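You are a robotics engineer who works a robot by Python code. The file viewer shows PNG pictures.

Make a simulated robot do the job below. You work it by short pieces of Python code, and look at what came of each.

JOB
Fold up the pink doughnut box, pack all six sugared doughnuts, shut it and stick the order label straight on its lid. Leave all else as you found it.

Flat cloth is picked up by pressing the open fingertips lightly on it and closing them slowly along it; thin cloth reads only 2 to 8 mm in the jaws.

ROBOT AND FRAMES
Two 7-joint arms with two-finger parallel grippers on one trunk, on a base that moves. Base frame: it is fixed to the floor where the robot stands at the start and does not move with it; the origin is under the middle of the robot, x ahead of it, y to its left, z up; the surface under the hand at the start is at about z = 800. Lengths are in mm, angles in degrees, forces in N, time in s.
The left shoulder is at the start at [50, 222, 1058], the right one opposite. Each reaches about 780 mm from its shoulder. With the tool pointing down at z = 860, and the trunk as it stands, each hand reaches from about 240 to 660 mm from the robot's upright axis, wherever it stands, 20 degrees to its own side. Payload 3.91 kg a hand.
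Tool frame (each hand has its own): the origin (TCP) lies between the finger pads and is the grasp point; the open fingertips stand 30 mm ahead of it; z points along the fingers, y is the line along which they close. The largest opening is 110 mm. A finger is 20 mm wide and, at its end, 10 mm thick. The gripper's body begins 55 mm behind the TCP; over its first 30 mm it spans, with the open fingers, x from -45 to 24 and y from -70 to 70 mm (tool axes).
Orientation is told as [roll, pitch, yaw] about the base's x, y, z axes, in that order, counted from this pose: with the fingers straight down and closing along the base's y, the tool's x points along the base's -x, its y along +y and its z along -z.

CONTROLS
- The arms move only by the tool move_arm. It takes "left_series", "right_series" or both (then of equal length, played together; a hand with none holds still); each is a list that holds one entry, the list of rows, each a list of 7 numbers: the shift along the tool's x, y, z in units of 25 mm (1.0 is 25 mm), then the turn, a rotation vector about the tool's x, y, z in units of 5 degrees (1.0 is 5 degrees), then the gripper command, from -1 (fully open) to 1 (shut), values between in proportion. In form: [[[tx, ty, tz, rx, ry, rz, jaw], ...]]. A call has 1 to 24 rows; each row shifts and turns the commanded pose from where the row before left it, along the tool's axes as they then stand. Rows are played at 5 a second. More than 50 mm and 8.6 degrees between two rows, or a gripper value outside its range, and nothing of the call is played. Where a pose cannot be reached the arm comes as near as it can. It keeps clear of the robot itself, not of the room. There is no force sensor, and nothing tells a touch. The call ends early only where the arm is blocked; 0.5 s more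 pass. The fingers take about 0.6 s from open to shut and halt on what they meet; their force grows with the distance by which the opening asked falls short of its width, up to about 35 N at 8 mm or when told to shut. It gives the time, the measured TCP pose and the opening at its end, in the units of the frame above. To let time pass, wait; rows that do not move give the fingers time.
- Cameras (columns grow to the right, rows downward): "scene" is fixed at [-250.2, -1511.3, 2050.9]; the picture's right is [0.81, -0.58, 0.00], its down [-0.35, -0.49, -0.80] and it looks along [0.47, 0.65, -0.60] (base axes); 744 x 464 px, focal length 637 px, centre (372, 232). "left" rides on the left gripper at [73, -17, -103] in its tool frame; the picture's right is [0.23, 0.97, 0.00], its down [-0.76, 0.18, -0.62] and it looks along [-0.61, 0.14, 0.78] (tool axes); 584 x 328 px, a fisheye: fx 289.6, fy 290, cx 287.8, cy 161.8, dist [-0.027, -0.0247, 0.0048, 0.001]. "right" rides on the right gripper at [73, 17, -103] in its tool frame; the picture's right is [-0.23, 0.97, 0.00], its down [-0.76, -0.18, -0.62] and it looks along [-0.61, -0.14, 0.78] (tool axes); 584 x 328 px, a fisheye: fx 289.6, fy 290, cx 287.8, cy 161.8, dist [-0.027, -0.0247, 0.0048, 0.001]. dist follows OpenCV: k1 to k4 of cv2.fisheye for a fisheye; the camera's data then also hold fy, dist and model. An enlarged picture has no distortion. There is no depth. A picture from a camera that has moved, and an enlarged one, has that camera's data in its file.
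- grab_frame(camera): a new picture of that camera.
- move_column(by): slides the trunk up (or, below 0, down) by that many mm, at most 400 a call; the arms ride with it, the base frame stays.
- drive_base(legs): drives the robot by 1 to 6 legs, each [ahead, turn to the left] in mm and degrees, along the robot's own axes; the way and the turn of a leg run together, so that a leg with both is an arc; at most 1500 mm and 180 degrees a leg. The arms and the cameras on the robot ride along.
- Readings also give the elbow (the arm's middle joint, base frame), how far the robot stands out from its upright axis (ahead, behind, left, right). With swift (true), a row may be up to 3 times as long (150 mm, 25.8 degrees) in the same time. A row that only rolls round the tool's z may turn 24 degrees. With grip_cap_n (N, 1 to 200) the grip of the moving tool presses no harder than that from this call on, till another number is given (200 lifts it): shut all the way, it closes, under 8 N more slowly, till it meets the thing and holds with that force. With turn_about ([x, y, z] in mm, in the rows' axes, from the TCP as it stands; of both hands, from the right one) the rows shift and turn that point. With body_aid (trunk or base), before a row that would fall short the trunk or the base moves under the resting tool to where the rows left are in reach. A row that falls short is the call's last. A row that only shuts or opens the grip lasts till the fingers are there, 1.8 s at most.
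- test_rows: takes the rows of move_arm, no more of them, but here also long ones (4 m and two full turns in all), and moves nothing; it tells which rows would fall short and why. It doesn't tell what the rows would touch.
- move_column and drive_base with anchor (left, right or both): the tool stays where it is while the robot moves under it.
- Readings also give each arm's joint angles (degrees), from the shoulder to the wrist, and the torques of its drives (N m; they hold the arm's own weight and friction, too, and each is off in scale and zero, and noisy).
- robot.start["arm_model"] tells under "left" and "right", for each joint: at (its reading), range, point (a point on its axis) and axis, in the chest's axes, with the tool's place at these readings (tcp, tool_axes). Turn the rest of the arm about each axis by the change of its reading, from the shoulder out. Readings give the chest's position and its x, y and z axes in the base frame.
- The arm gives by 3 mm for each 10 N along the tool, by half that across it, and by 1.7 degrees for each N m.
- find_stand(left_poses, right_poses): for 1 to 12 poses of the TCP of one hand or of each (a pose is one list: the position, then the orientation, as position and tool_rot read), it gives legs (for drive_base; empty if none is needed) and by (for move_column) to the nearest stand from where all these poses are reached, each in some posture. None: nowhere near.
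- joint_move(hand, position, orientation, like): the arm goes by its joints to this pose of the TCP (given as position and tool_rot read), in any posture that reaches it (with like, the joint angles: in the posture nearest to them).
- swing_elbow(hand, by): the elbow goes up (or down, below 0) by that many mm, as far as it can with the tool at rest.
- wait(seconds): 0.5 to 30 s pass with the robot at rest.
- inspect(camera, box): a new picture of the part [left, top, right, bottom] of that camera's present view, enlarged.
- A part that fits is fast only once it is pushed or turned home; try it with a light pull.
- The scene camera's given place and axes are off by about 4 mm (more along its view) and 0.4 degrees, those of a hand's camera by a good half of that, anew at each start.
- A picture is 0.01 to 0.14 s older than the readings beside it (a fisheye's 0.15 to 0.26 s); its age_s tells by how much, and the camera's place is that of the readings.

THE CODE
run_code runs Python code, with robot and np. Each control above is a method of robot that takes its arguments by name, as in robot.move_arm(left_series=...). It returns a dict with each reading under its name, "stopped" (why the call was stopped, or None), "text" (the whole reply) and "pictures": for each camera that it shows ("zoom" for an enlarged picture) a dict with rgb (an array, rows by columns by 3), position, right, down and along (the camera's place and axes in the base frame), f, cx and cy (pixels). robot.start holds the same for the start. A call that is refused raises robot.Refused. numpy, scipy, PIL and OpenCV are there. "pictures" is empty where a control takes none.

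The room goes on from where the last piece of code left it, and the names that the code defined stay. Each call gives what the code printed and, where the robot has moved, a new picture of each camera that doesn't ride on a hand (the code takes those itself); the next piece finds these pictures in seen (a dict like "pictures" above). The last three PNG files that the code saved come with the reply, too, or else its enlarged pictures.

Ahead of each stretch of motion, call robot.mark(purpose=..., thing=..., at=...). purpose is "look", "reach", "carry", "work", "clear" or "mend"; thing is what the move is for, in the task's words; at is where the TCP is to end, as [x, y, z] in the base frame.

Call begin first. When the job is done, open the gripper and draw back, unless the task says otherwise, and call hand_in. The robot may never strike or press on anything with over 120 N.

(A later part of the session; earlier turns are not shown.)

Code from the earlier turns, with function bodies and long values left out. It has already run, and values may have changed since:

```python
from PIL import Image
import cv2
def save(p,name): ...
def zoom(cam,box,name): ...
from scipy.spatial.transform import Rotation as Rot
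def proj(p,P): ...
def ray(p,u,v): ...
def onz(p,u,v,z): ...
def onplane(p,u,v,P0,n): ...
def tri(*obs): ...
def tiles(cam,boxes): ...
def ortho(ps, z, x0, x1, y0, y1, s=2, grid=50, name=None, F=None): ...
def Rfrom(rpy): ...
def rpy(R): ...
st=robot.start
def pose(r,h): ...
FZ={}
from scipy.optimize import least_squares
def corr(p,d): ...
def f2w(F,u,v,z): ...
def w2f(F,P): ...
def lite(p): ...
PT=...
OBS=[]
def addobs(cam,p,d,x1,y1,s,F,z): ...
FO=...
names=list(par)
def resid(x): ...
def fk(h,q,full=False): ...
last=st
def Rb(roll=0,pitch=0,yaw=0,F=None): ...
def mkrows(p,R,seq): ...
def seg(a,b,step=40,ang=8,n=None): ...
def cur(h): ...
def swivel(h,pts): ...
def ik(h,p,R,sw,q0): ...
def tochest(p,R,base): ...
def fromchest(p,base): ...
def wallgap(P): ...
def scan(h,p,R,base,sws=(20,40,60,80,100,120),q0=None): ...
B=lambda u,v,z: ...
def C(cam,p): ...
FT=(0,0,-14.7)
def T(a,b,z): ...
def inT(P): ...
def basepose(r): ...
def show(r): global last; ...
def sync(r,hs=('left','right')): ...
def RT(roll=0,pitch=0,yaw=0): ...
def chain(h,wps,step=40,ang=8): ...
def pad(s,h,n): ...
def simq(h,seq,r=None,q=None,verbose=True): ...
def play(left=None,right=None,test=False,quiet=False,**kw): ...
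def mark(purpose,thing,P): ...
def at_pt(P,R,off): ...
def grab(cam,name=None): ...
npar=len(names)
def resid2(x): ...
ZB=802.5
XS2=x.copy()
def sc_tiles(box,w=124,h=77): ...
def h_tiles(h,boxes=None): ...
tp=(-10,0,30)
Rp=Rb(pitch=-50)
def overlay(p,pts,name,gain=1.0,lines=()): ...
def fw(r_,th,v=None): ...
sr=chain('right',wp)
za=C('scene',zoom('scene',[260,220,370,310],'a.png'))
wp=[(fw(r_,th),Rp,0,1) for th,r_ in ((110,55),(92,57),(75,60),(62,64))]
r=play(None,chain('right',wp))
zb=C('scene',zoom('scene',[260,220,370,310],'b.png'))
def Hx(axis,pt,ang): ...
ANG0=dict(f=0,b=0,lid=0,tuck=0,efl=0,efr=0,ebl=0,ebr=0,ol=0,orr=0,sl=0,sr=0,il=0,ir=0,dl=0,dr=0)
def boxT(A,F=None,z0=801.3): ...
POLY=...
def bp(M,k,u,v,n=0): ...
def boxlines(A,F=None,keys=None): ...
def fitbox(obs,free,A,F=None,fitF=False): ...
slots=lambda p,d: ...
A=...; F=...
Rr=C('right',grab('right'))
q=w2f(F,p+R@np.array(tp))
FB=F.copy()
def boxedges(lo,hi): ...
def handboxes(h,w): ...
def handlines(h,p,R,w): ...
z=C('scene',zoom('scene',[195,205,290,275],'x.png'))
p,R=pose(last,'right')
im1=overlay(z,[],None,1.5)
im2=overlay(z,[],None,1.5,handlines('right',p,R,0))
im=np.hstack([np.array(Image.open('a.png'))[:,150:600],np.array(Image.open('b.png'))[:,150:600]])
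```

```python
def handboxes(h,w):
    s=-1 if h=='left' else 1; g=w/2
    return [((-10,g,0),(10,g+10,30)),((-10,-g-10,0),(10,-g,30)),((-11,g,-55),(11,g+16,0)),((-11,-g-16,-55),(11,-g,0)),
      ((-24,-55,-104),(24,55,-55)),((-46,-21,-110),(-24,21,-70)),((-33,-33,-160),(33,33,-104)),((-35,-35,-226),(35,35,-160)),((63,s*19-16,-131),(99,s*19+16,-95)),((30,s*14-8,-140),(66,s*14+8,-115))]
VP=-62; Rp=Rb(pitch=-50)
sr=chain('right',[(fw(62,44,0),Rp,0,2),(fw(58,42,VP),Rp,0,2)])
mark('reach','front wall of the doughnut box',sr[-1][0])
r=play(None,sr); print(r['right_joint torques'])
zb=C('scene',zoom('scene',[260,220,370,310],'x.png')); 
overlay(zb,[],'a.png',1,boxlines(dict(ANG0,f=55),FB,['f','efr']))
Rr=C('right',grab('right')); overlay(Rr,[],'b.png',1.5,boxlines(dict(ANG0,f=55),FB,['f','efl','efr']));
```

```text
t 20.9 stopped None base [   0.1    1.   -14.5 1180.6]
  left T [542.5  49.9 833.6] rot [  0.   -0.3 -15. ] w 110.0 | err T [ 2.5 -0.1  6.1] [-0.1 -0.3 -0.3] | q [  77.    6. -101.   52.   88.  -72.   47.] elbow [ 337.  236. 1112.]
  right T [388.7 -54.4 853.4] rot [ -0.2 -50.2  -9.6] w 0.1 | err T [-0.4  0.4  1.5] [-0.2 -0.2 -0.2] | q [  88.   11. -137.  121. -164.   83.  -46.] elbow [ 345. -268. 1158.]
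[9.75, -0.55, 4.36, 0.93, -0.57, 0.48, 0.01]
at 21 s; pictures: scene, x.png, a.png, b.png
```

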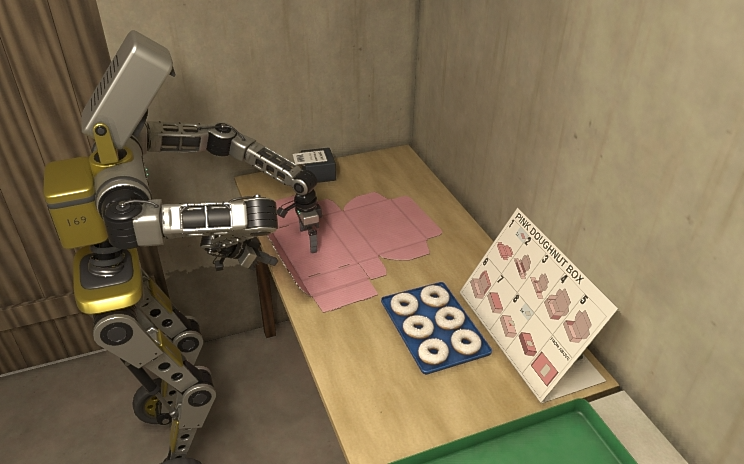

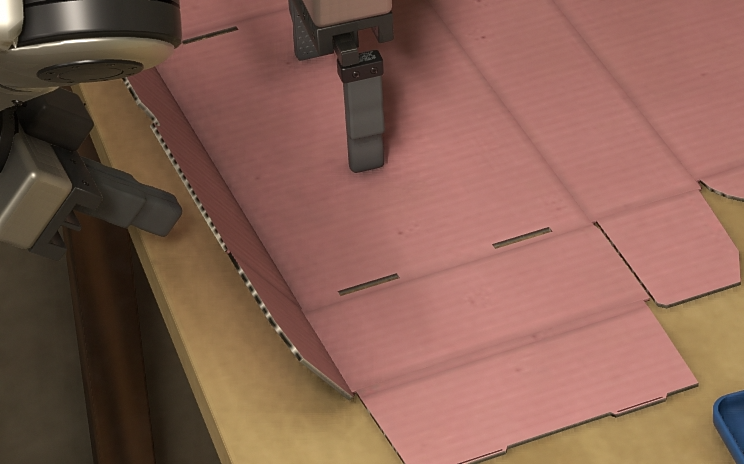

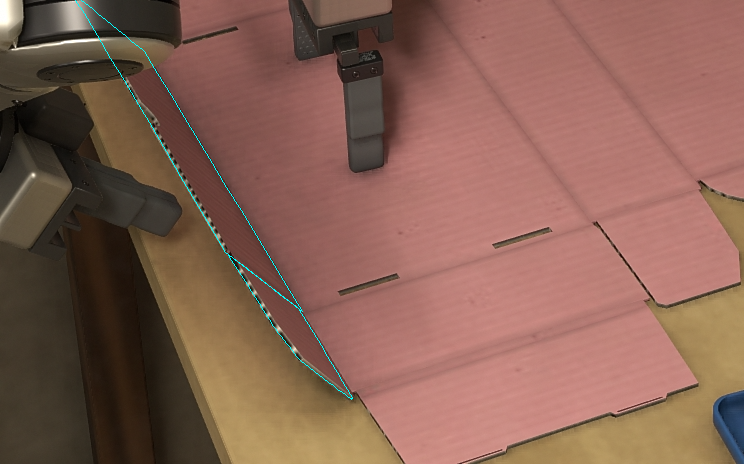

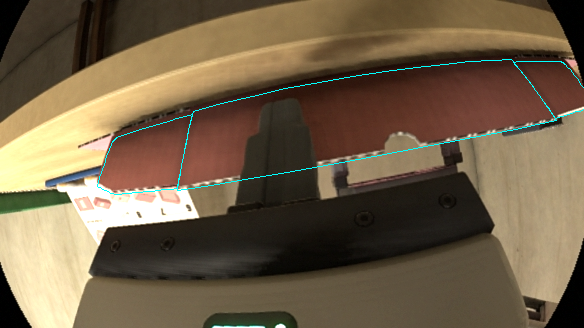

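```python
def box_pts(lo,hi,d=7):
    g=[np.linspace(a,b,max(2,int(np.ceil((b-a)/d))+1)) for a,b in zip(lo,hi)]
    P=np.stack(np.meshgrid(*g,indexing='ij'),-1).reshape(-1,3); m=((np.abs(P-np.array(lo))<1e-6)|(np.abs(P-np.array(hi))<1e-6)).any(1); return P[m]
PARTS=['tip+','tip-','fin+','fin-','housing','block','cyl','wrist','cam','stalk']
def hand_sdf(h,pose_,P):
    p,R,w=pose_; Q=(P-p)@R; D=[]
    for i,(lo,hi) in enumerate(handboxes(h,w)):
        lo=np.array(lo); hi=np.array(hi); d=np.abs(Q-(lo+hi)/2)-(hi-lo)/2
        if PARTS[i] in('cyl','wrist'): d=np.stack([np.hypot(Q[:,0],Q[:,1])-36,d[:,2]],1)
        D.append(np.linalg.norm(np.maximum(d,0),axis=1)+np.minimum(d.max(1),0))
    return np.array(D)
def hand_pts(h,pose_):
    p,R,w=pose_; out=[]
    for i,(lo,hi) in enumerate(handboxes(h,w)):
        P=box_pts(lo,hi)
        if PARTS[i] in('cyl','wrist'): r_=np.hypot(P[:,0],P[:,1]); P[:,:2]*=np.minimum(1,36/np.maximum(r_,1e-6))[:,None]
        out.append(p+P@R.T)
    return out
def hh(pl,pr):
    best=(1e9,)
    for i,P in enumerate(hand_pts('right',pr)):
        D=hand_sdf('left',pl,P).min(1); j=D.argmin()
        if D[j]<best[0]: best=(round(float(D[j]),1),'L '+PARTS[j],'R '+PARTS[i])
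    return best
def hhseq(sl,sr):
    n=max(len(sl or []),len(sr or [])); return min((hh(a,b)+(i,) for i,(a,b) in enumerate(zip(pad(sl or [],'left',n),pad(sr or [],'right',n)))))
from matplotlib.path import Path as MPath
```

```text
Traceback (most recent call last):
  File "code31", line 28, in <module>
    from matplotlib.path import Path as MPath
ModuleNotFoundError: No module named 'matplotlib'
at 21 s; pictures: none, as the robot has not moved
```

```python
PP={}
for k,poly in POLY.items():
    c=np.array(poly,np.float32); lo=c.min(0); hi=c.max(0)
    g=np.stack(np.meshgrid(np.arange(lo[0],hi[0],5),np.arange(lo[1],hi[1],5)),-1).reshape(-1,2)
    ins=[q for q in g if cv2.pointPolygonTest(c,(float(q[0]),float(q[1])),False)>0]
    e=[q for a,b in zip(c,np.roll(c,-1,0)) for q in np.linspace(a,b,int(np.linalg.norm(b-a)/3)+2)]
    PP[k]=np.c_[np.array(ins+e),np.zeros(len(ins)+len(e)),np.ones(len(ins)+len(e))]
def hb(h,pose_,A,F=None,thr=12,skip=()):
    M=boxT(A,F); out=[]
    for k in POLY:
        if k in skip: continue
        D=hand_sdf(h,pose_,(PP[k]@M[k].T)[:,:3]).min(1)-1.3
        out+=[(PARTS[i],k,round(float(d),1)) for i,d in enumerate(D) if d<thr]
    zs=[(PARTS[i],'table',round(float(P[inT2(P)[:,0]>396][:,2].min()-800),1)) for i,P in enumerate(hand_pts(h,pose_)) if (inT2(P)[:,0]>396).any()]
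    return out+[z for z in zs if z[2]<thr]
def inT2(P):
    c_,s_=np.cos(np.radians(FT[2])),np.sin(np.radians(FT[2])); return np.c_[c_*P[:,0]+s_*P[:,1],-s_*P[:,0]+c_*P[:,1],P[:,2]]
def touch(Pc,n_in,R,w=0,side=None):
    # TCP such that the fingertip corner that leads along n_in lies at Pc - 1.3 n_in ; blends between corners
    g=w/2; ys=(-g-8,g+8) if side is None else (side*g,side*(g+8))
    cs=np.array([[x,y,30] for x in (-10,10) for y in ys])@R.T; d=cs@n_in; wt=np.exp((d-d.max())/1.5); c=(wt[:,None]*cs).sum(0)/wt.sum()
    return Pc-c-n_in*(1.3+d.max()-c@n_in)
def fpush(w,r_,v,R):
    M=boxT(dict(ANG0,f=w)); return touch(bp(M,'f',-91.6-r_,v),M['f'][:3,2],R)
VP=-75; wp=[]; ws=(52,68,85,102,117,131,143,153,159,161)
for w in ws:
    R=Rb(pitch=np.interp(w,[50,140],[-50,-34])); wp.append((fpush(w,np.interp(w,[50,100,160],[57,57,54]),VP,R),R,0,1))
sr=chain('right',wp); play(None,sr,test=True); print(hhseq(None,sr))
for w,s in list(zip(ws,sr))[::3]: print(w,hb('right',s,dict(ANG0,f=w)),hb('left',cur('left'),dict(ANG0,f=w),skip=['base']))
```

```text
sim right qmin [  91.   13. -138.   97. -165.   48.  -72.] qmax [  99.   16. -134.  122. -134.   80.  -46.] elbow b [-290. -273.] end elbow [ 344. -273. 1203.] sw 127 err 0.0
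10 rows; every row is in reach
(19.7, 'L cam', 'R housing', 8)
52 [('tip+', 'f', 0.1), ('tip-', 'f', 0.1)] [('tip+', 'table', -2.5), ('tip-', 'table', -2.5)]
102 [('tip+', 'f', 0.3), ('tip-', 'f', 0.3)] [('tip+', 'table', -2.5), ('tip-', 'table', -2.5)]
143 [('tip+', 'f', 0.2), ('tip-', 'f', 0.2)] [('fin-', 'f', 10.4), ('tip+', 'table', -2.5), ('tip-', 'table', -2.5)]
161 [('tip+', 'f', 0.1), ('tip-', 'f', 0.1)] [('tip+', 'f', 11.9), ('tip-', 'f', 1.3), ('fin+', 'f', 11.2), ('fin-', 'f', 1.4), ('tip+', 'table', -2.5), ('tip-', 'table', -2.5)]
at 21 s; pictures: scene
```

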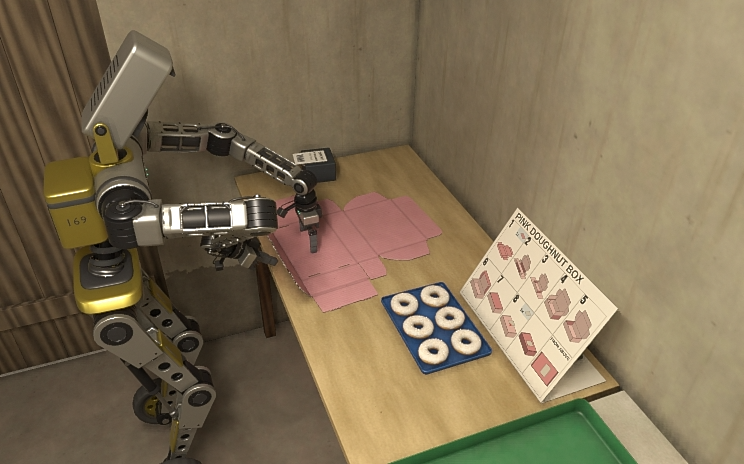

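```python
wp=[]; ws=(52,68,85,102,117,131,143,152,157,158)
def Rw(w): return Rb(pitch=np.interp(w,[50,140],[-50,-34]))
for w in ws: wp.append((fpush(w,np.interp(w,[50,100,160],[57,57,54]),VP,Rw(w)),Rw(w),0,1))
sr=chain('right',wp); mark('work','front wall of the doughnut box',sr[-1][0])
r=play(None,sr); print(r['right_joint torques'],r['left_joint torques'])
za=C('scene',zoom('scene',[260,220,370,310],'x.png')); overlay(za,[],'a.png',1,boxlines(dict(ANG0,f=155),FB,['f','efr','base']))
R=Rb(pitch=-34); wp=[(fpush(w,r_,VP,R),R,0,1) for w,r_ in ((145,55),(122,57),(98,60),(75,64),(68,66))]
mark('clear','front wall of the doughnut box',wp[-1][0])
r=play(None,chain('right',wp))
zb=C('scene',zoom('scene',[260,220,370,310],'x.png')); overlay(zb,[],'b.png',1,boxlines(dict(ANG0,f=90),FB,['f','efr','base']));
```

```text
t 23.1 stopped None base [  -1.1   -0.6  -14.5 1180.4]
  left T [542.4  50.3 833.6] rot [  0.   -0.3 -14.7] w 110.0 | err T [2.4 0.3 6.1] [-0.1 -0.3  0. ] | q [  77.    6. -101.   51.   88.  -72.   47.] elbow [ 337.  234. 1111.]
  right T [498.5 -58.5 860.9] rot [  0.  -34.4  -9.6] w 0.1 | err T [-4.  -0.8  8.1] [-0.1 -0.4 -0. ] | q [  94.   17. -128.   99. -135.   53.  -77.] elbow [ 338. -294. 1189.]
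[10.36, -0.06, 3.8, -3.11, -1.11, -0.17, 0.09] [9.22, -0.98, 2.59, 1.34, 0.86, -0.62, -0.04]
t 24.4 stopped None base [  -0.9    0.3  -14.5 1181.3]
  left T [542.4  50.3 833.6] rot [  0.   -0.2 -14.7] w 110.0 | err T [2.4 0.3 6.1] [-0.1 -0.2  0. ] | q [  77.    6. -101.   52.   88.  -72.   47.] elbow [ 340.  237. 1110.]
  right T [409.1 -67.1 882.2] rot [ -0.1 -34.4  -9.5] w 0.1 | err T [-2.6 -1.2  0.9] [-0.1 -0.4  0. ] | q [  96.   21. -127.  121. -142.   67.  -65.] elbow [ 332. -313. 1197.]
at 24 s; pictures: scene, a.png, x.png, b.png
```

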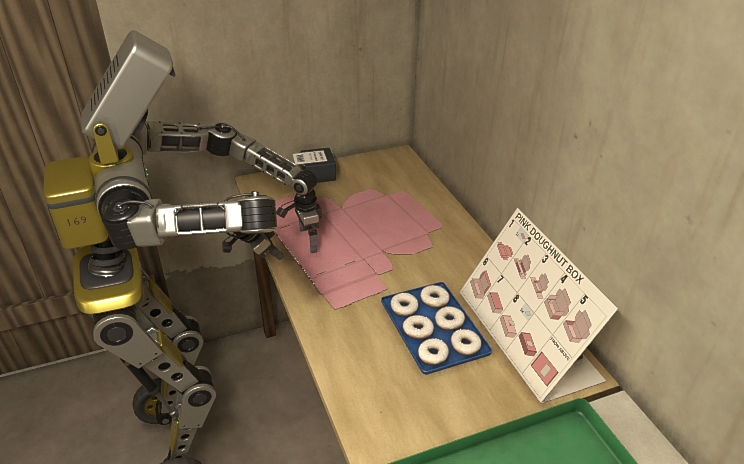

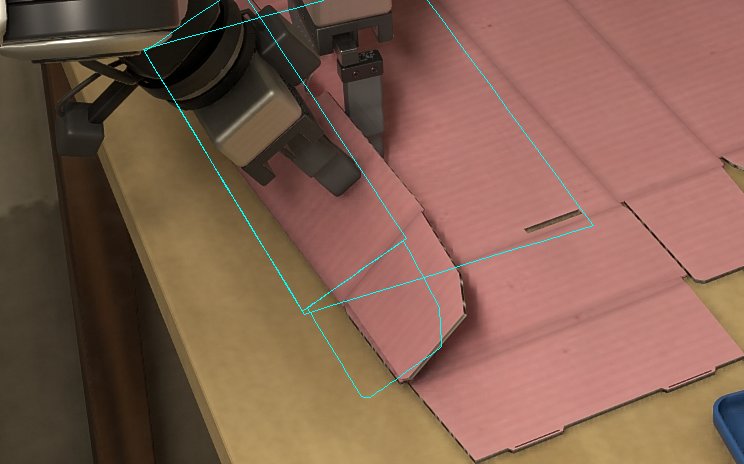

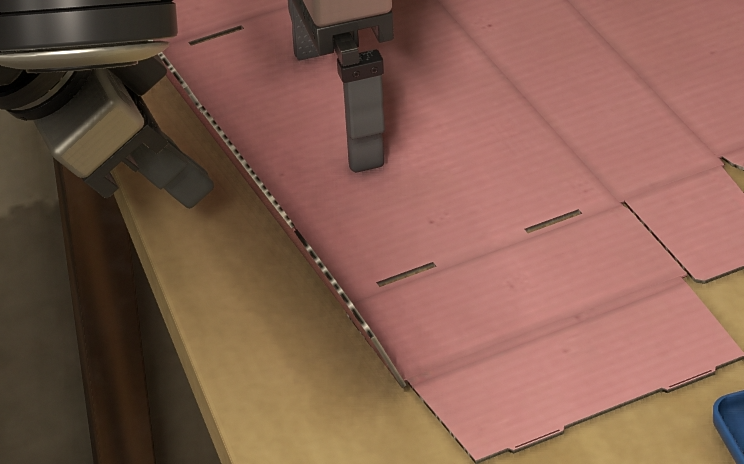

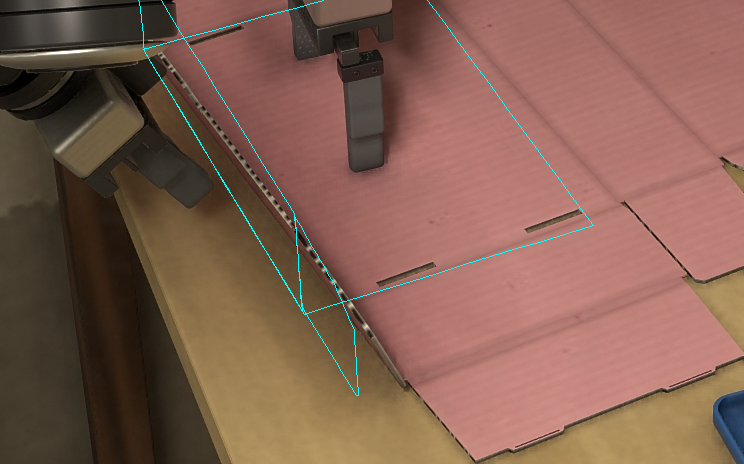

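```python
A,F=fitbox([(zb,'f',(-164.4,-138),(296,231)),(zb,'f',(-147.3,-225.2),(368,333)),(zb,'ir',(-85.6,-292.3),(477,460))]+slots(zb,{(-30.4,-134.5):(434,265),(-67,-134.5):(378,284),(30.4,-134.5):(526,230),(67,-134.5):(580,212),(-30.4,134.5):(242,28),(-67,134.5):(190,43)}),['f'],dict(ANG0,f=70),fitF=True)
Aa,_=fitbox([(za,'f',(-164.4,-138),(422,211)),(za,'f',(-147.3,-225.2),(464,313))],['f'],dict(ANG0,f=120),F)
overlay(zb,[],'a.png',1,boxlines(A,F))
Rr=C('right',grab('right')); overlay(Rr,[],'b.png',1.5,boxlines(A,F,['f','efl','efr']))
ortho(h_tiles('left'),ZB,-80,120,-180,220,s=3,name='o2.png',F=F);
```

```text
{'f': 68.1} F(T) [559.9  25.1] 9.25 res mm [-2.2 -1.5  2.6  1.6 -0.5  1.1  0.1 -0.7 -0.1  0.2 -0.1  0.3 -0.1 -0.7  0.4 -0.9 -0.1  0.4]
{'f': 134.8} F(T) [559.9  25.1] 9.25 res mm [-2.1 -3.   3.9  1.8]
at 24 s; pictures: a.png, b.png, o2.png
```

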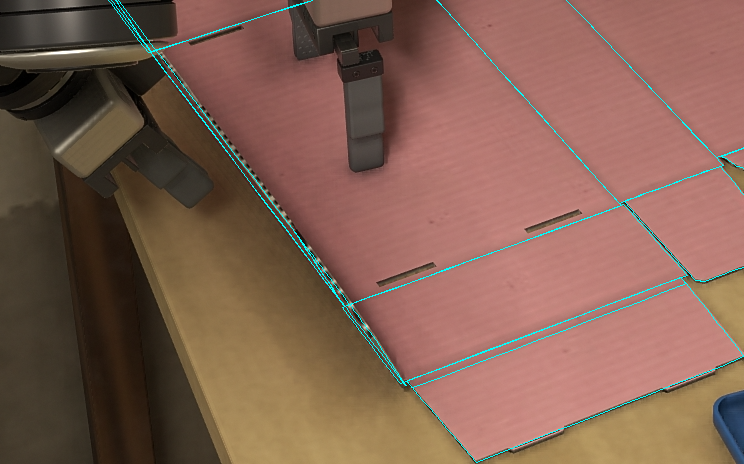

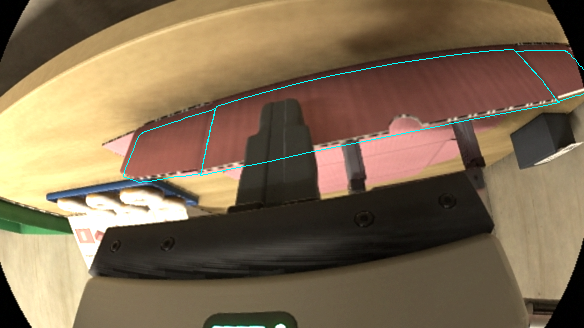

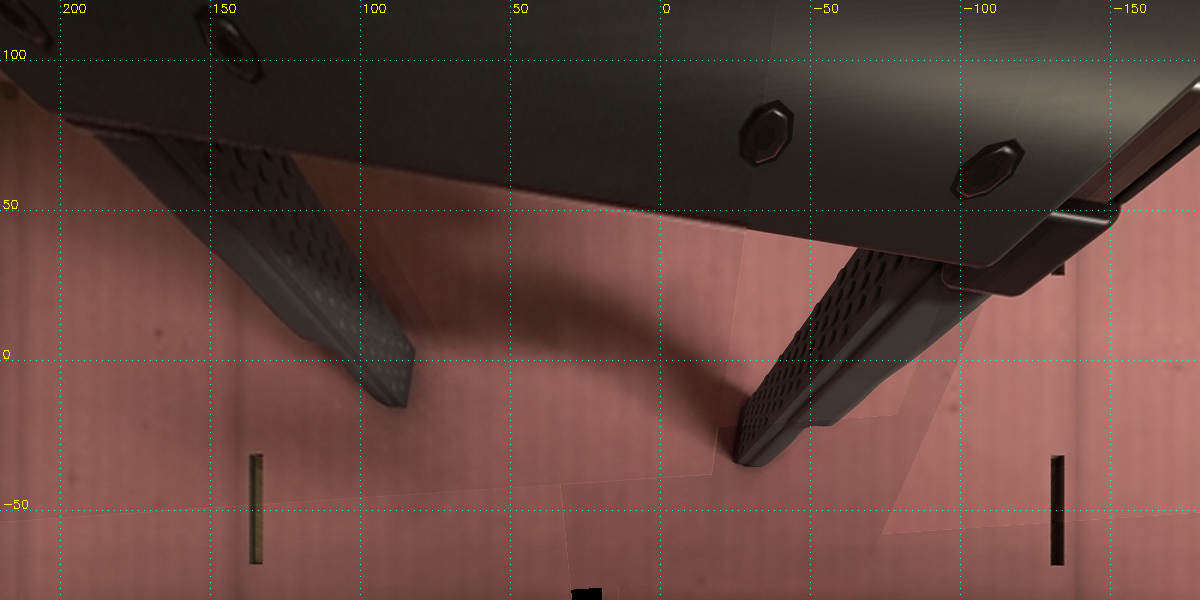

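```python
FB=np.r_[T(559.9,25.6,0)[:2],-14.7+9.2]
zr=C('right',zoom('right',[110,90,260,200],'x.png'))
im=[overlay(zr,[],None,1.5,boxlines(dict(ANG0,f=f),FB,['f','efr'])) for f in (70,74)]; Image.fromarray(np.hstack(im)).save('a.png')
def earpush(key,A,h,s,R,w=0):
    M=boxT(A); su=-1 if key[1]=='f' else 1; sv=1 if key[2]=='l' else -1
    return touch(bp(M,key,su*(91.6+h),sv*(138+s)),M[key][:3,2],R,w)
Re=Rb(pitch=-20)
st_=[(-12,71,55),(10,73,55),(35,79,55),(60,78,55),(85,73,55),(110,68,55),(132,65,55),(150,63,55),(160,62,55)]
wp=[(earpush('efr',dict(ANG0,f=f,efr=e),38,s,Re),Re,0,1) for e,f,s in st_]
wp[0]=wp[0][:3]+(4,)
sr=chain('right',wp); play(None,sr,test=True); print(hhseq(None,sr))
for (e,f,s),q in zip(st_,sr[3:]): print(e,hb('right',q,dict(ANG0,f=f,efr=e)),hb('left',cur('left'),dict(ANG0,f=f,efr=e),skip=['base'])[:-2])
for q in sr[:3]: print(hb('right',q,dict(ANG0,f=71)))
```

```text
sim right qmin [  98.   18. -139.   92. -138.   38. -114.] qmax [ 105.   35. -130.  119.  -99.   60.  -72.] elbow b [-383. -299.] end elbow [ 333. -299. 1237.] sw 127 err 0.2
12 rows; every row is in reach
(39.2, 'L housing', 'R housing', 10)
-12 [('tip+', 'efr', 2.0), ('tip-', 'efr', -0.1), ('fin+', 'efr', 1.3), ('fin-', 'efr', -0.3)] []
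10 [('tip+', 'efr', 0.0), ('tip-', 'efr', 1.7), ('fin+', 'efr', -0.5), ('fin-', 'efr', 2.2)] []
35 [('tip+', 'efr', -0.3), ('tip-', 'efr', 5.0), ('fin+', 'efr', -1.4), ('fin-', 'efr', 7.7)] []
60 [('tip+', 'efr', -0.8), ('tip-', 'efr', 7.2), ('fin+', 'efr', -2.3), ('fin-', 'efr', 8.6)] []
85 [('tip+', 'efr', -1.8), ('tip-', 'efr', 8.1), ('fin+', 'efr', -2.2), ('fin-', 'efr', 8.2)] []
110 [('tip+', 'efr', -1.3), ('tip-', 'efr', 7.6), ('fin+', 'efr', -0.5), ('fin-', 'efr', 7.6)] []
132 [('tip+', 'efr', -0.9), ('tip-', 'efr', 6.5), ('fin+', 'efr', -0.4), ('fin-', 'efr', 7.2)] []
150 [('tip+', 'efr', -0.7), ('tip-', 'efr', 4.4), ('fin+', 'efr', -0.0), ('fin-', 'efr', 6.3)] []
160 [('tip+', 'efr', -0.3), ('tip-', 'efr', 3.1), ('fin+', 'efr', 1.3), ('fin-', 'efr', 5.7)] []
[]
[]
[]
at 24 s; pictures: scene, x.png, a.png
```

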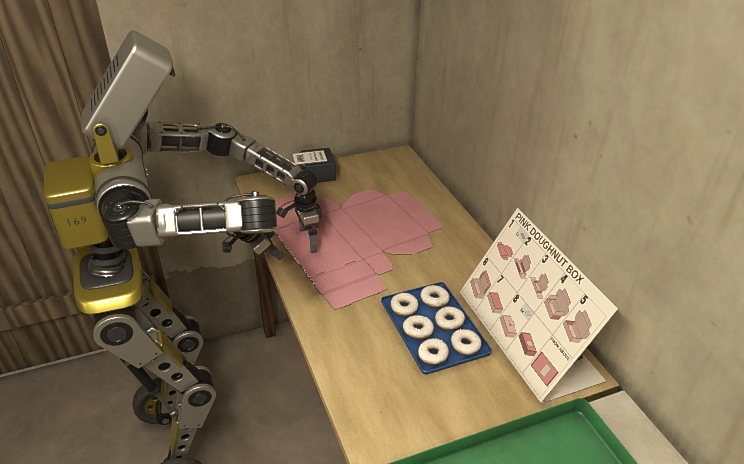

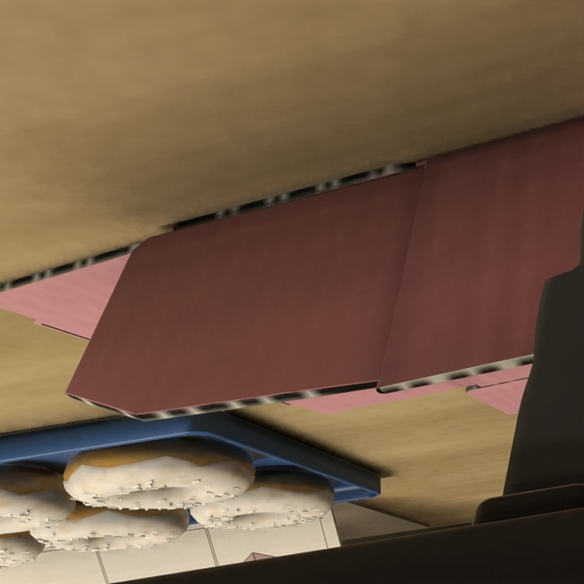

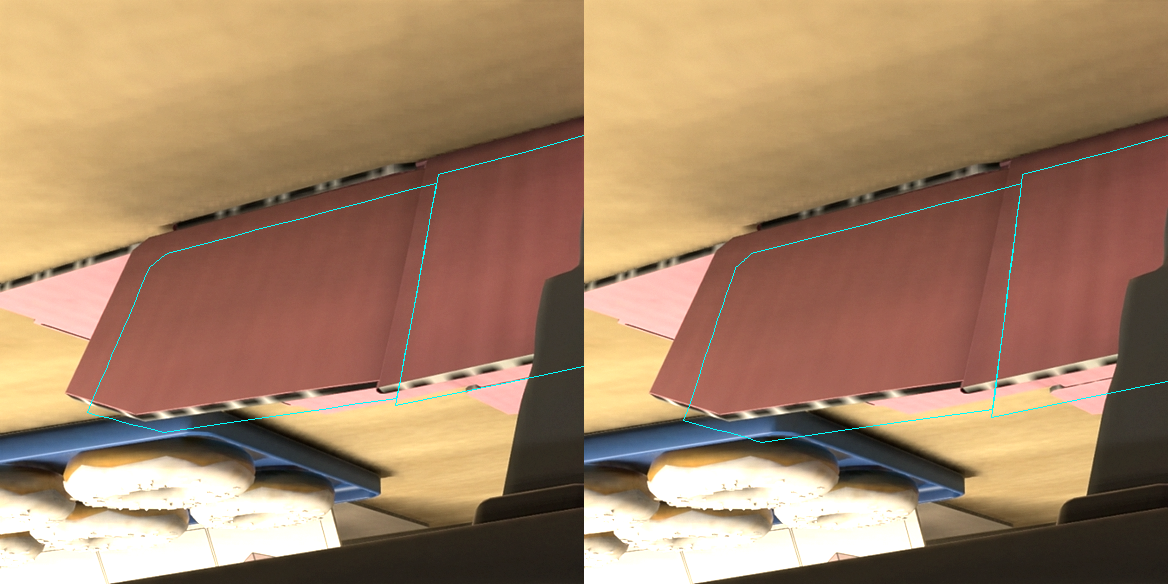

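```python
FB=np.r_[T(558.3,25.3,0)[:2],-14.7+9.2]
st_=[(-14,70,55),(10,72,55),(35,78,55),(60,77,55),(85,72,55),(110,67,55),(132,64,55),(150,62,55),(160,61,55)]
wp=[(earpush('efr',dict(ANG0,f=f,efr=e),38,s,Re),Re,0,1) for e,f,s in st_]
wp[0]=wp[0][:3]+(4,)
sr=chain('right',wp); mark('work','right front ear of the doughnut box',sr[-1][0])
r=play(None,sr); print(r['right_joint torques'])
za=C('scene',zoom('scene',[260,220,370,310],'x.png')); overlay(za,[],'a.png',1,boxlines(dict(ANG0,f=61,efr=158),FB,['f','efr','base']))
Ra=C('right',grab('right')); overlay(Ra,[],'b.png',1.3,boxlines(dict(ANG0,f=61,efr=158),FB,['f','efr','base']));
La=C('left',grab('left','c.png'))
```

```text
t 27.7 stopped None base [  -0.5    0.9  -14.5 1177.6]
  left T [541.3  49.5 834. ] rot [  0.   -0.1 -14.7] w 110.0 | err T [ 1.3 -0.5  6.5] [-0.  -0.1  0. ] | q [  78.    6. -101.   52.   88.  -72.   47.] elbow [ 340.  236. 1110.]
  right T [481.6 -84.6 877.9] rot [  0.  -20.2  -5.5] w 0.1 | err T [ 0.3 -1.9  2. ] [-0.  -0.2  0. ] | q [  93.   26. -118.  100. -114.   57. -104.] elbow [ 326. -340. 1184.]
[11.74, 0.12, 5.42, -0.59, -0.32, -0.06, 0.02]
at 28 s; pictures: scene, a.png, b.png, c.png
```

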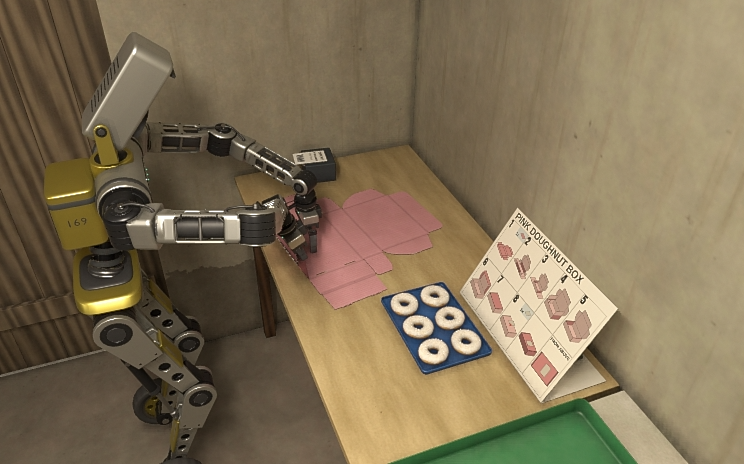

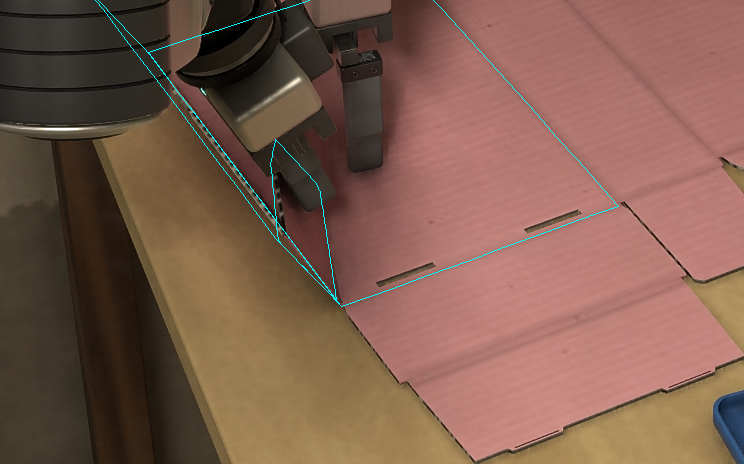

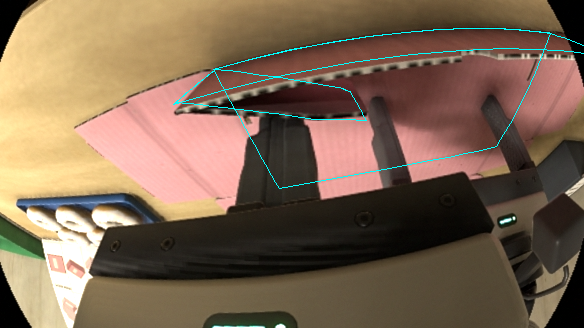

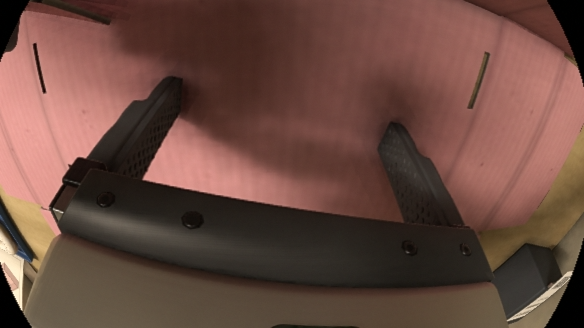

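```python
wp=[(earpush('efr',dict(ANG0,f=f,efr=e),h,55,Re),Re,0,1) for e,f,h in ((140,65,42),(112,68,50),(82,70,62))]
wp+=[(T(520,-150,925),RT(pitch=-10,yaw=4),30,2),(T(556,-125,935),RT(),60,2)]
sr=chain('right',wp)
sl=[cur('left')]*4+chain('left',[(T(541,50,850),RT(),110,2)])
print(hhseq(sl,sr)); mark('clear','right front ear of the doughnut box',sr[-1][0])
r=play(sl,sr)
za=C('scene',zoom('scene',[260,220,370,310],'x.png')); overlay(za,[],'a.png',1,boxlines(dict(ANG0,f=70,efr=90),FB,['f','efr','base']))
Ra=C('right',grab('right')); overlay(Ra,[],'b.png',1.0,boxlines(dict(ANG0,f=70,efr=90),FB,['f','efr','base']));
La=C('left',grab('left')); overlay(La,[],'c.png',1.0,boxlines(dict(ANG0,f=70,efr=90),FB,['f','efr','base']));
```

```text
(40.6, 'L housing', 'R housing', 0)
t 30.0 stopped None base [   0.3   -0.4  -14.5 1181.1]
  left T [542.   49.8 850.3] rot [  0.   -0.1 -14.8] w 110.1 | err T [ 1.  -0.2  0.3] [-0.  -0.1 -0.1] | q [  79.    7. -100.   54.   88.  -74.   48.] elbow [ 341.  242. 1118.]
  right T [ 553.8 -125.6  935.6] rot [  0.1  -0.1 -14.8] w 60.5 | err T [-2.2 -0.6  0.6] [ 0.1 -0.1 -0.1] | q [  94.   20. -110.   65.  -78.   75. -137.] elbow [ 337. -303. 1194.]
at 30 s; pictures: scene, a.png, b.png, c.png
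```

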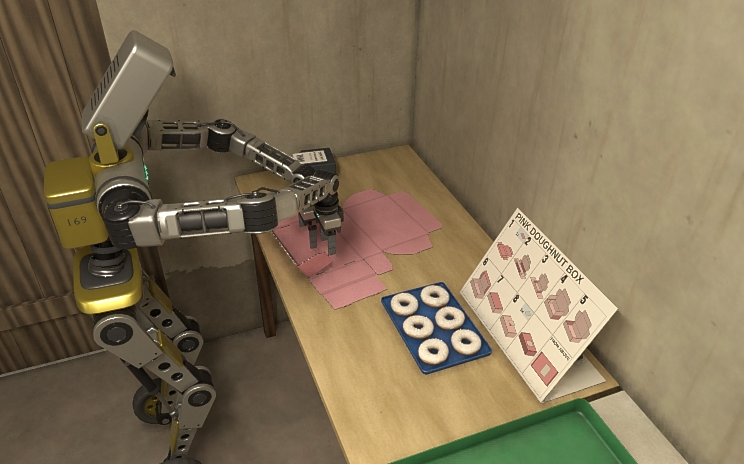

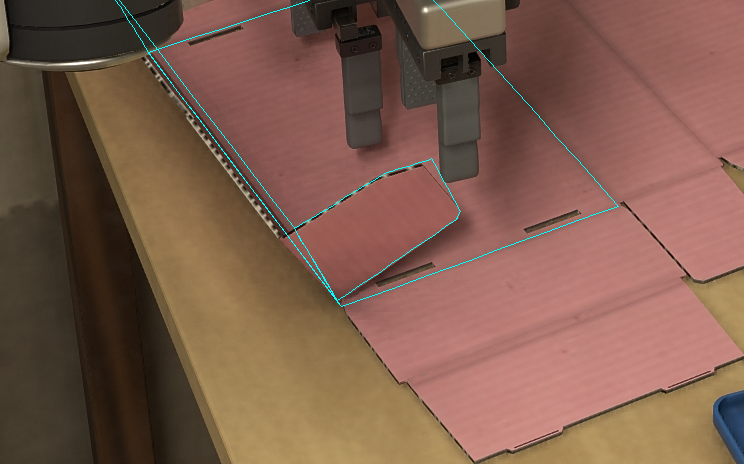

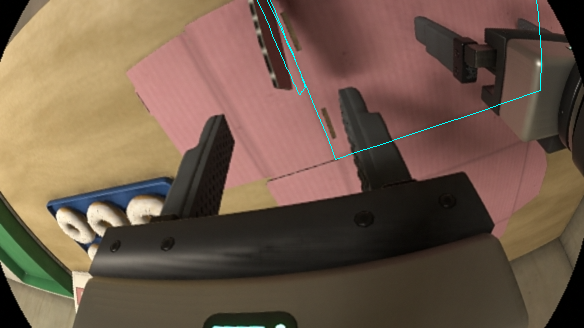

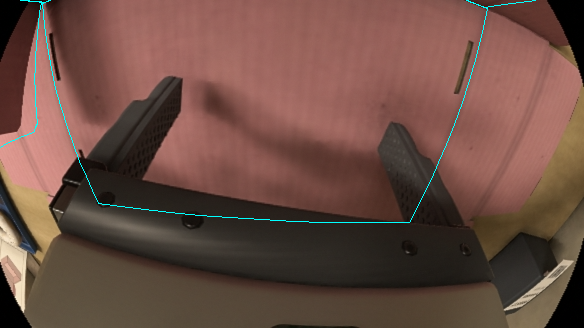

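```python
Lraw=grab('left'); Rraw=grab('right'); Sraw=robot.grab_frame(camera='scene')['pictures']['scene']
ortho(h_tiles('left'),ZB,-110,120,-240,260,s=3,name='o1.png',F=FB)
ortho(h_tiles('right',[[x,y,x+130,y+130] for x in (100,200,300,400) for y in (0,100)]),ZB,-110,200,-320,180,s=3,name='o2.png',F=FB)
ortho(sc_tiles([230,170,460,325]),ZB,-150,430,-330,330,s=2,name='o3.png',F=FB);
```

```text
at 30 s; pictures: o1.png, o2.png, o3.png
```

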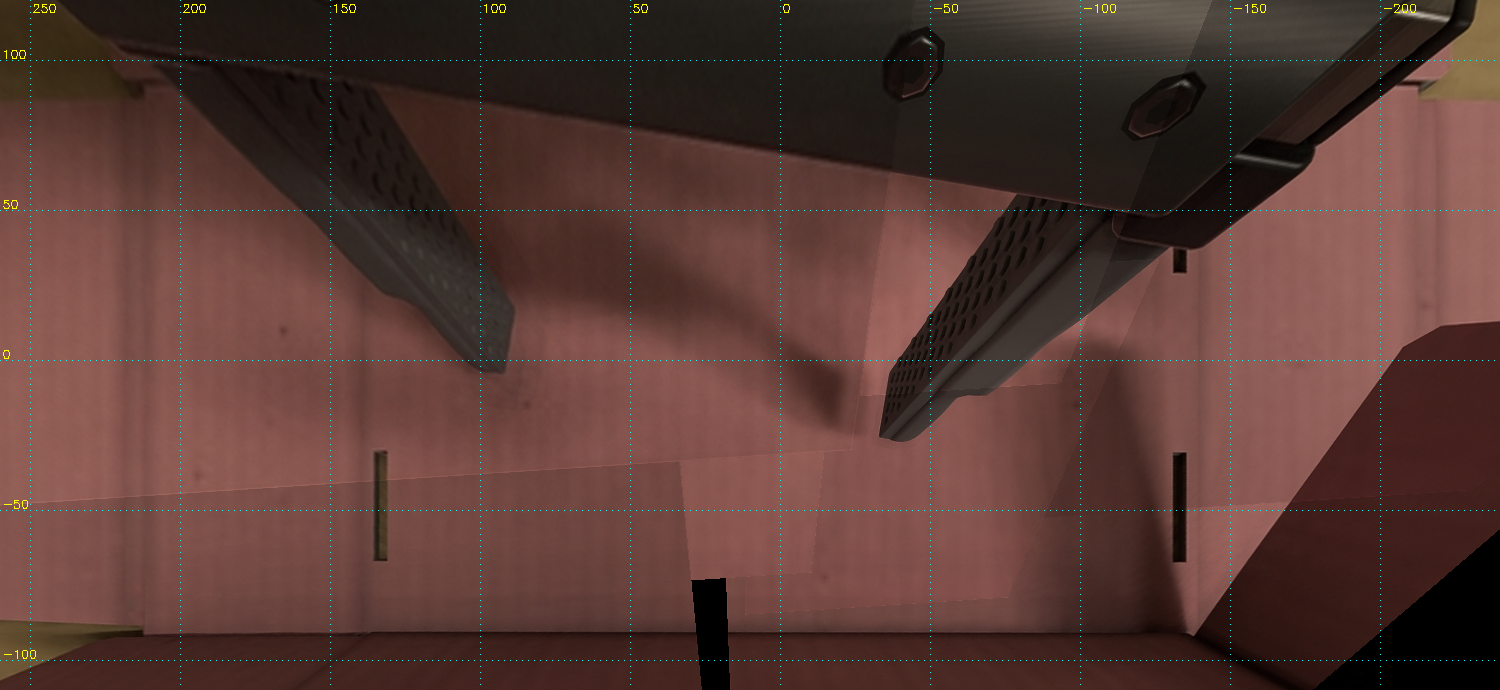

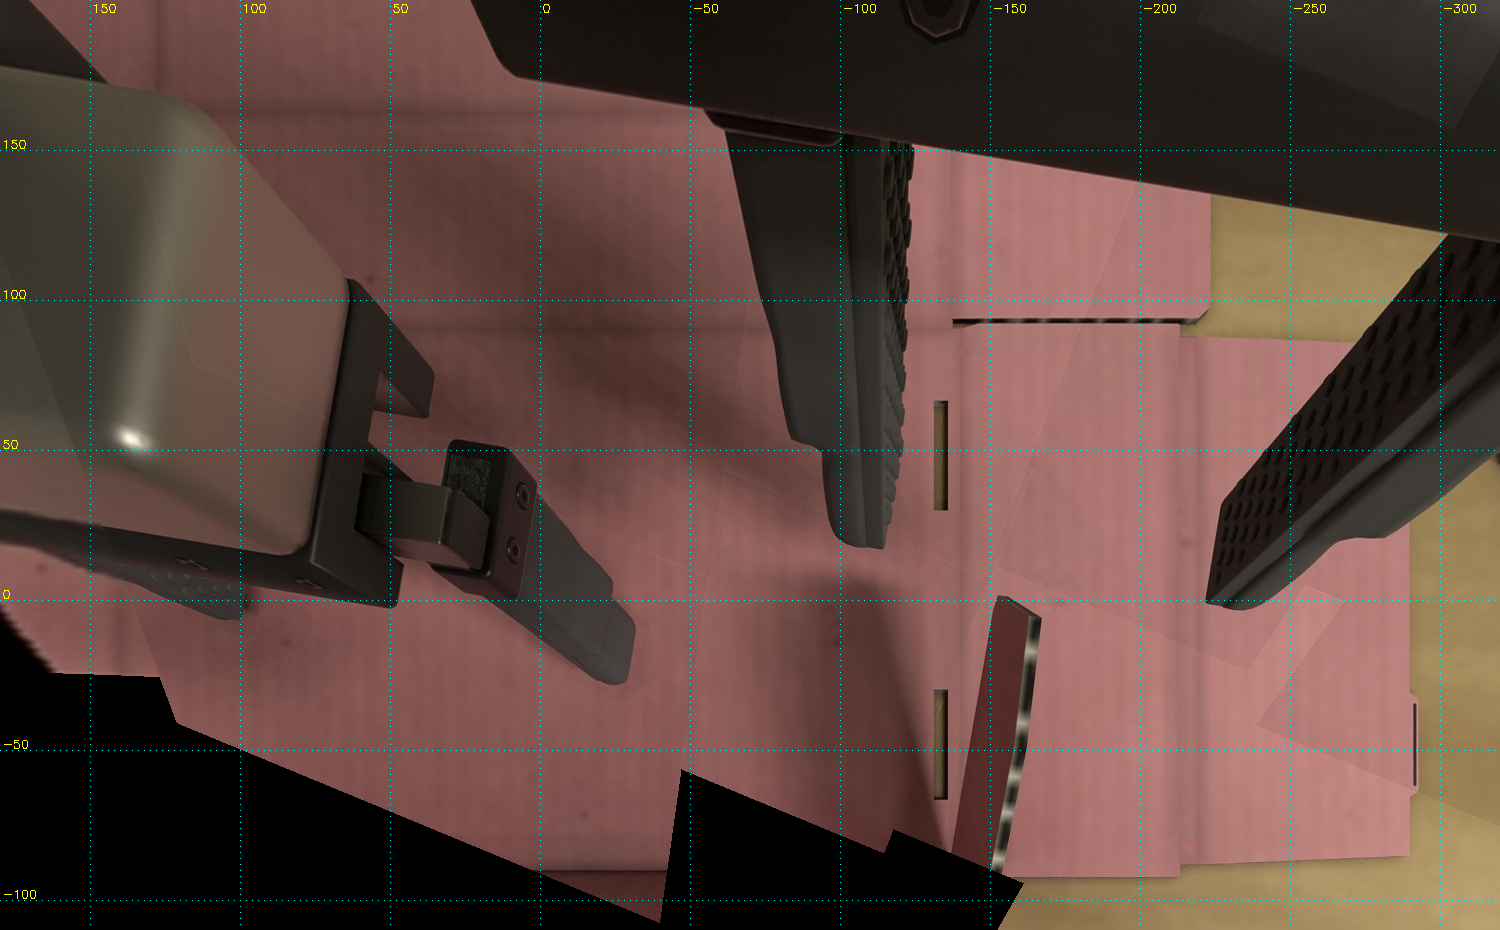

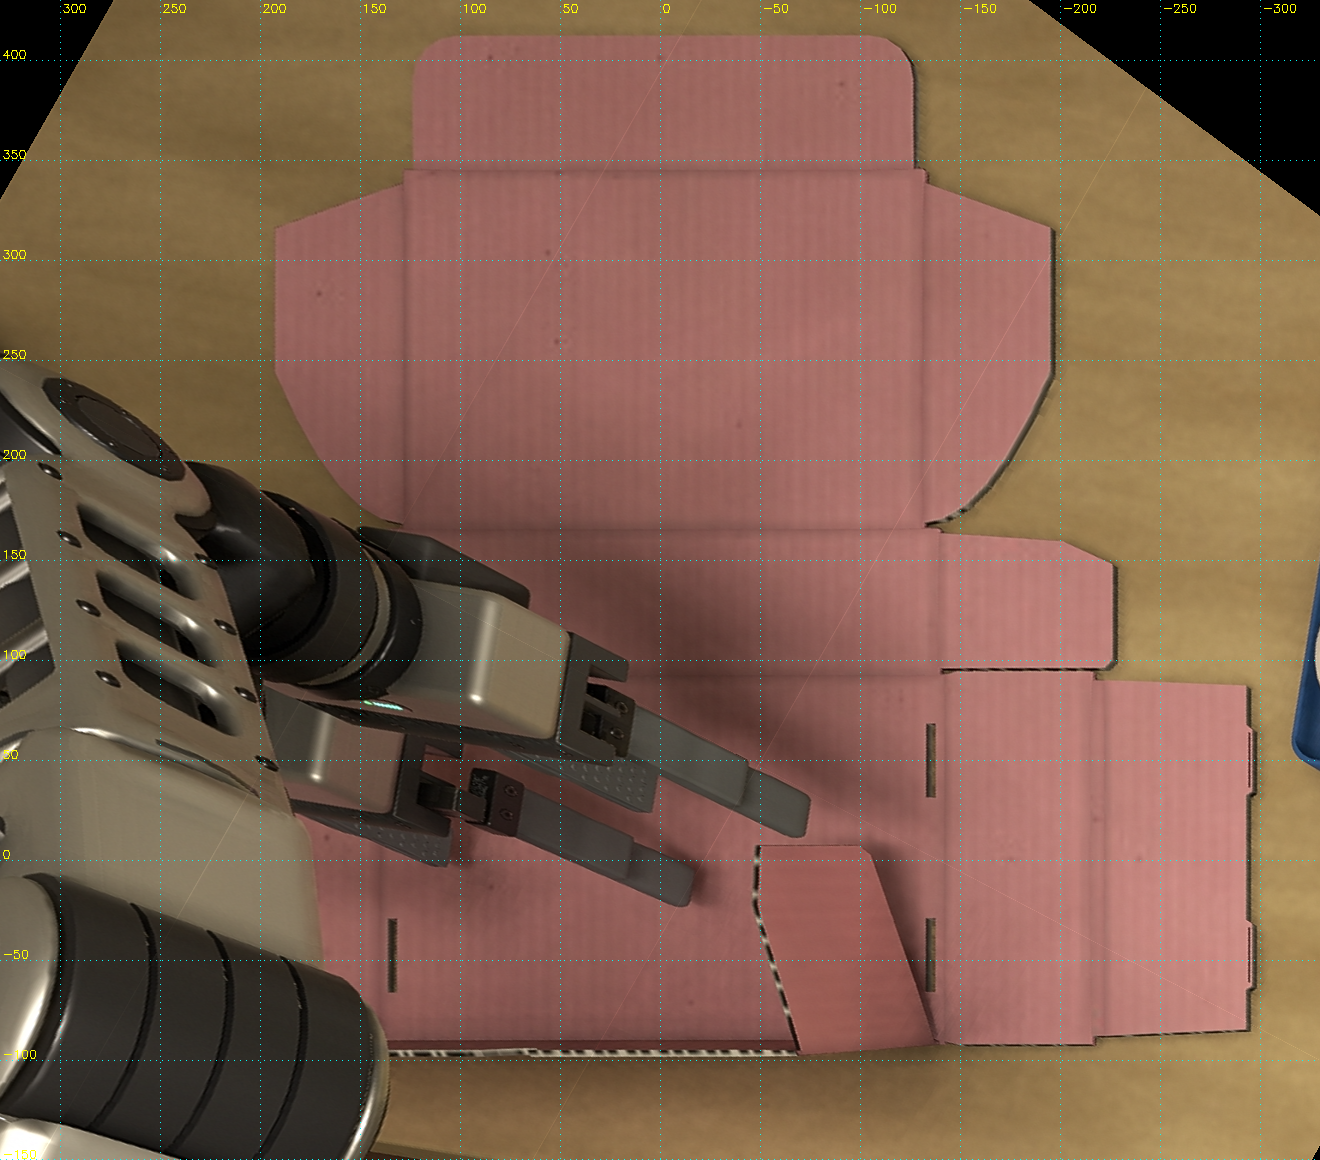

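```python
OBS=[o if len(o)==5 else o+(0,) for o in OBS]
def addobs2(cam,raw,d,x1,y1,s,F,z,state):
    for n,(c,rr) in d.items(): OBS.append((cam,lite(raw),n,proj(C(cam,raw),f2w(F,x1-rr/s,y1-c/s,z)),state))
addobs2('left',Lraw,dict(lf1=(380.5,451),lf2=(380.5,561),rf1=(1179.5,453),rf2=(1179.5,562),rb1=(1179.5,273)),120,260,3,FB,ZB,1)
addobs2('right',Rraw,dict(rb2=(941,401),rb1=(941,510),rf1=(941,690),rf2=(941,799),ri=(1409,855)),200,180,3,FB,ZB,1)
addobs2('scene',Sraw,dict(rb2=(931,724),rb1=(931,797),rf1=(931,918),rf2=(931,991),lf1=(392.5,918),lf2=(392.5,991),ri=(1247,1030)),430,330,2,FB,ZB,1)
views=sorted({tuple(o[1]['position']) for o in OBS if o[0]!='scene'}); nv=len(views)
def resid3(x):
    cal={'left':x[0:6],'right':x[6:12],'scene':x[12:18]}; z=x[21]; fg=x[22:25]; pp=dict(zip(names,x[25:25+npar])); vn=x[28+npar:].reshape(nv,6); Fs=[x[18:21],x[25+npar:28+npar]]
    r=[]
    for cam,p,n,uv,s_ in OBS:
        a,sa,b,sb=PT[n]; d=cal[cam]
        if cam!='scene': d=d+vn[views.index(tuple(p['position']))]
        q=corr(p,d); X=f2w(Fs[s_],sa*pp[a],sb*pp[b],z)
        r+=list((proj(q,X)-uv)/p['f']*np.linalg.norm(X-p['position'])/(0.5 if cam=='scene' else .3))
    for (h,sg,sx),uv in FO.items():
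        p,R=pose(st,h); q=corr(lite(FZ[h,sg]),cal[h]); r+=list((proj(q,p+R@np.array([sx*fg[0],sg*fg[1],fg[2]]))-uv)/5)
    for c,k in (('left',.55),('right',.55),('scene',1)): r+=list(cal[c]/(k*np.array([3,3,6,.3,.3,.3])))
    r+=[(fg[0]-10)/.5,(fg[1]-55.6)/.4,(fg[2]-30)/.5,(z-802.8)/.7]
    r+=list((vn/np.array([.8,.8,.8,.07,.07,.07])).ravel())
    return np.array(r)
sol=least_squares(resid3,np.r_[XS2[:25+npar],FB,np.zeros(6*nv)]); x=sol.x; sd=np.sqrt(np.diag(np.linalg.inv(sol.jac.T@sol.jac)))
print(x[:18].reshape(3,6)); print(x[18:25],sd[18:25]); print(dict(zip(names,x[25:].round(1)))); print(x[25+npar:28+npar],FB); print(x[28+npar:].reshape(nv,6)); print(sol.cost, len(sol.fun))
CAL={'left':x[0:6],'right':x[6:12],'scene':x[12:18]}; FB=x[25+npar:28+npar].copy(); XS3=x.copy()
za=C('scene',zoom('scene',[260,220,370,310],'x.png'))
A,_=fitbox([(za,'f',(-164.4,-138),(282,237)),(za,'efr',(-147.3,-225.2),(423,165)),(za,'efr',(-99,-225.2),(460,212))],['f','efr'],dict(ANG0,f=70,efr=85))
```

```text
[[ 0.26  0.23  2.6   0.12  0.09  0.08]
 [ 1.41 -0.24 -4.48 -0.09 -0.01  0.02]
 [ 1.51 -4.41  3.81 -0.03  0.21 -0.3 ]]
[562.21 -83.93 -10.21 801.94   9.79  56.09  29.67] [0.57 0.42 0.07 0.6  0.15 0.28 0.46]
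{'s1': np.float64(30.3), 's2': np.float64(66.9), 'sv': np.float64(134.4), 'iu': np.float64(85.6), 'iv': np.float64(292.1), 'fu': np.float64(164.3), 'fv': np.float64(138.0), 'eu': np.float64(147.2), 'ev': np.float64(225.0)}
[ 547.41 -117.53   -5.56] [ 546.45 -117.2    -5.5 ]
[[-0.06 -0.08  0.08  0.    0.   -0.  ]
 [ 0.37 -0.06  0.55 -0.01  0.01  0.04]
 [-0.59  0.9  -0.6  -0.03 -0.03 -0.01]
 [-0.    1.12 -0.06 -0.02 -0.   -0.03]
 [ 0.03 -0.7  -0.25  0.03 -0.02  0.14]
 [ 0.38 -0.59 -0.46  0.02  0.04 -0.08]]
30.56796258620993 204
{'f': 62.4, 'efr': 82.7} F(T) [559.3  25.2] 9.14 res mm [-0.6 -0.4  0.1  0.1  0.6 -0.5]
at 30 s; pictures: x.png
```

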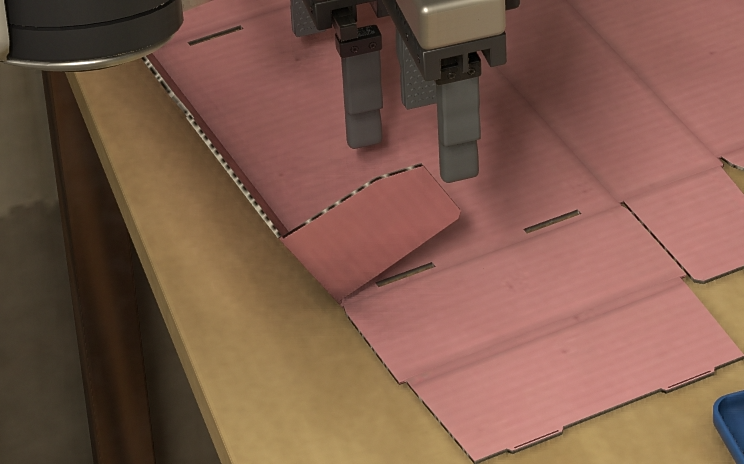

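```python
mark('reach','back wall of the doughnut box',B(212,-140,935))
r=robot.drive_base(legs=[[40,-21],[150,0],[50,30]],anchor='left'); 
print(r['text'][:200]); show(r); sync(r); print(inT(r['chest position']), w2f(FB,np.array(r['chest position'])), w2f(FB,pose(r,'right')[0]))
```

```text
time_s: 41.5
left_position: [538.4, -88.7, 850.1]
left_tool_rot: [-0.2, -0.2, -14.5]
left_width: 110.1
left_joint angles: [79.4, 27.0, -107.2, 115.4, 71.2, -74.6, 83.4]
left_joint torques: [10.34, 1.2
t 41.5 stopped None base [ 206.9 -123.1   -5.3 1177.7]
  left T [543.3  50.8 850.1] rot [ -0.2  -0.2 -14.5] w 110.1 | err T [2.3 0.8 0.1] [-0.2 -0.1  0.2] | q [  79.   27. -107.  115.   71.  -75.   83.] elbow [ 489.  322. 1122.]
  right T [797.9 -98.7 935.5] rot [ 0.2 -0.1 -5.4] w 60.5 | err T [241.9  26.3   0.5] [ 0.2 -0.1  9.3] | q [  94.   20. -110.   65.  -78.   75. -137.] elbow [ 612. -313. 1195.]
[ 231.37  -66.57 1177.7 ] [-338.36  -38.55 1177.7 ] [ 215.84 -160.21  935.5 ]
at 41 s; pictures: scene
```

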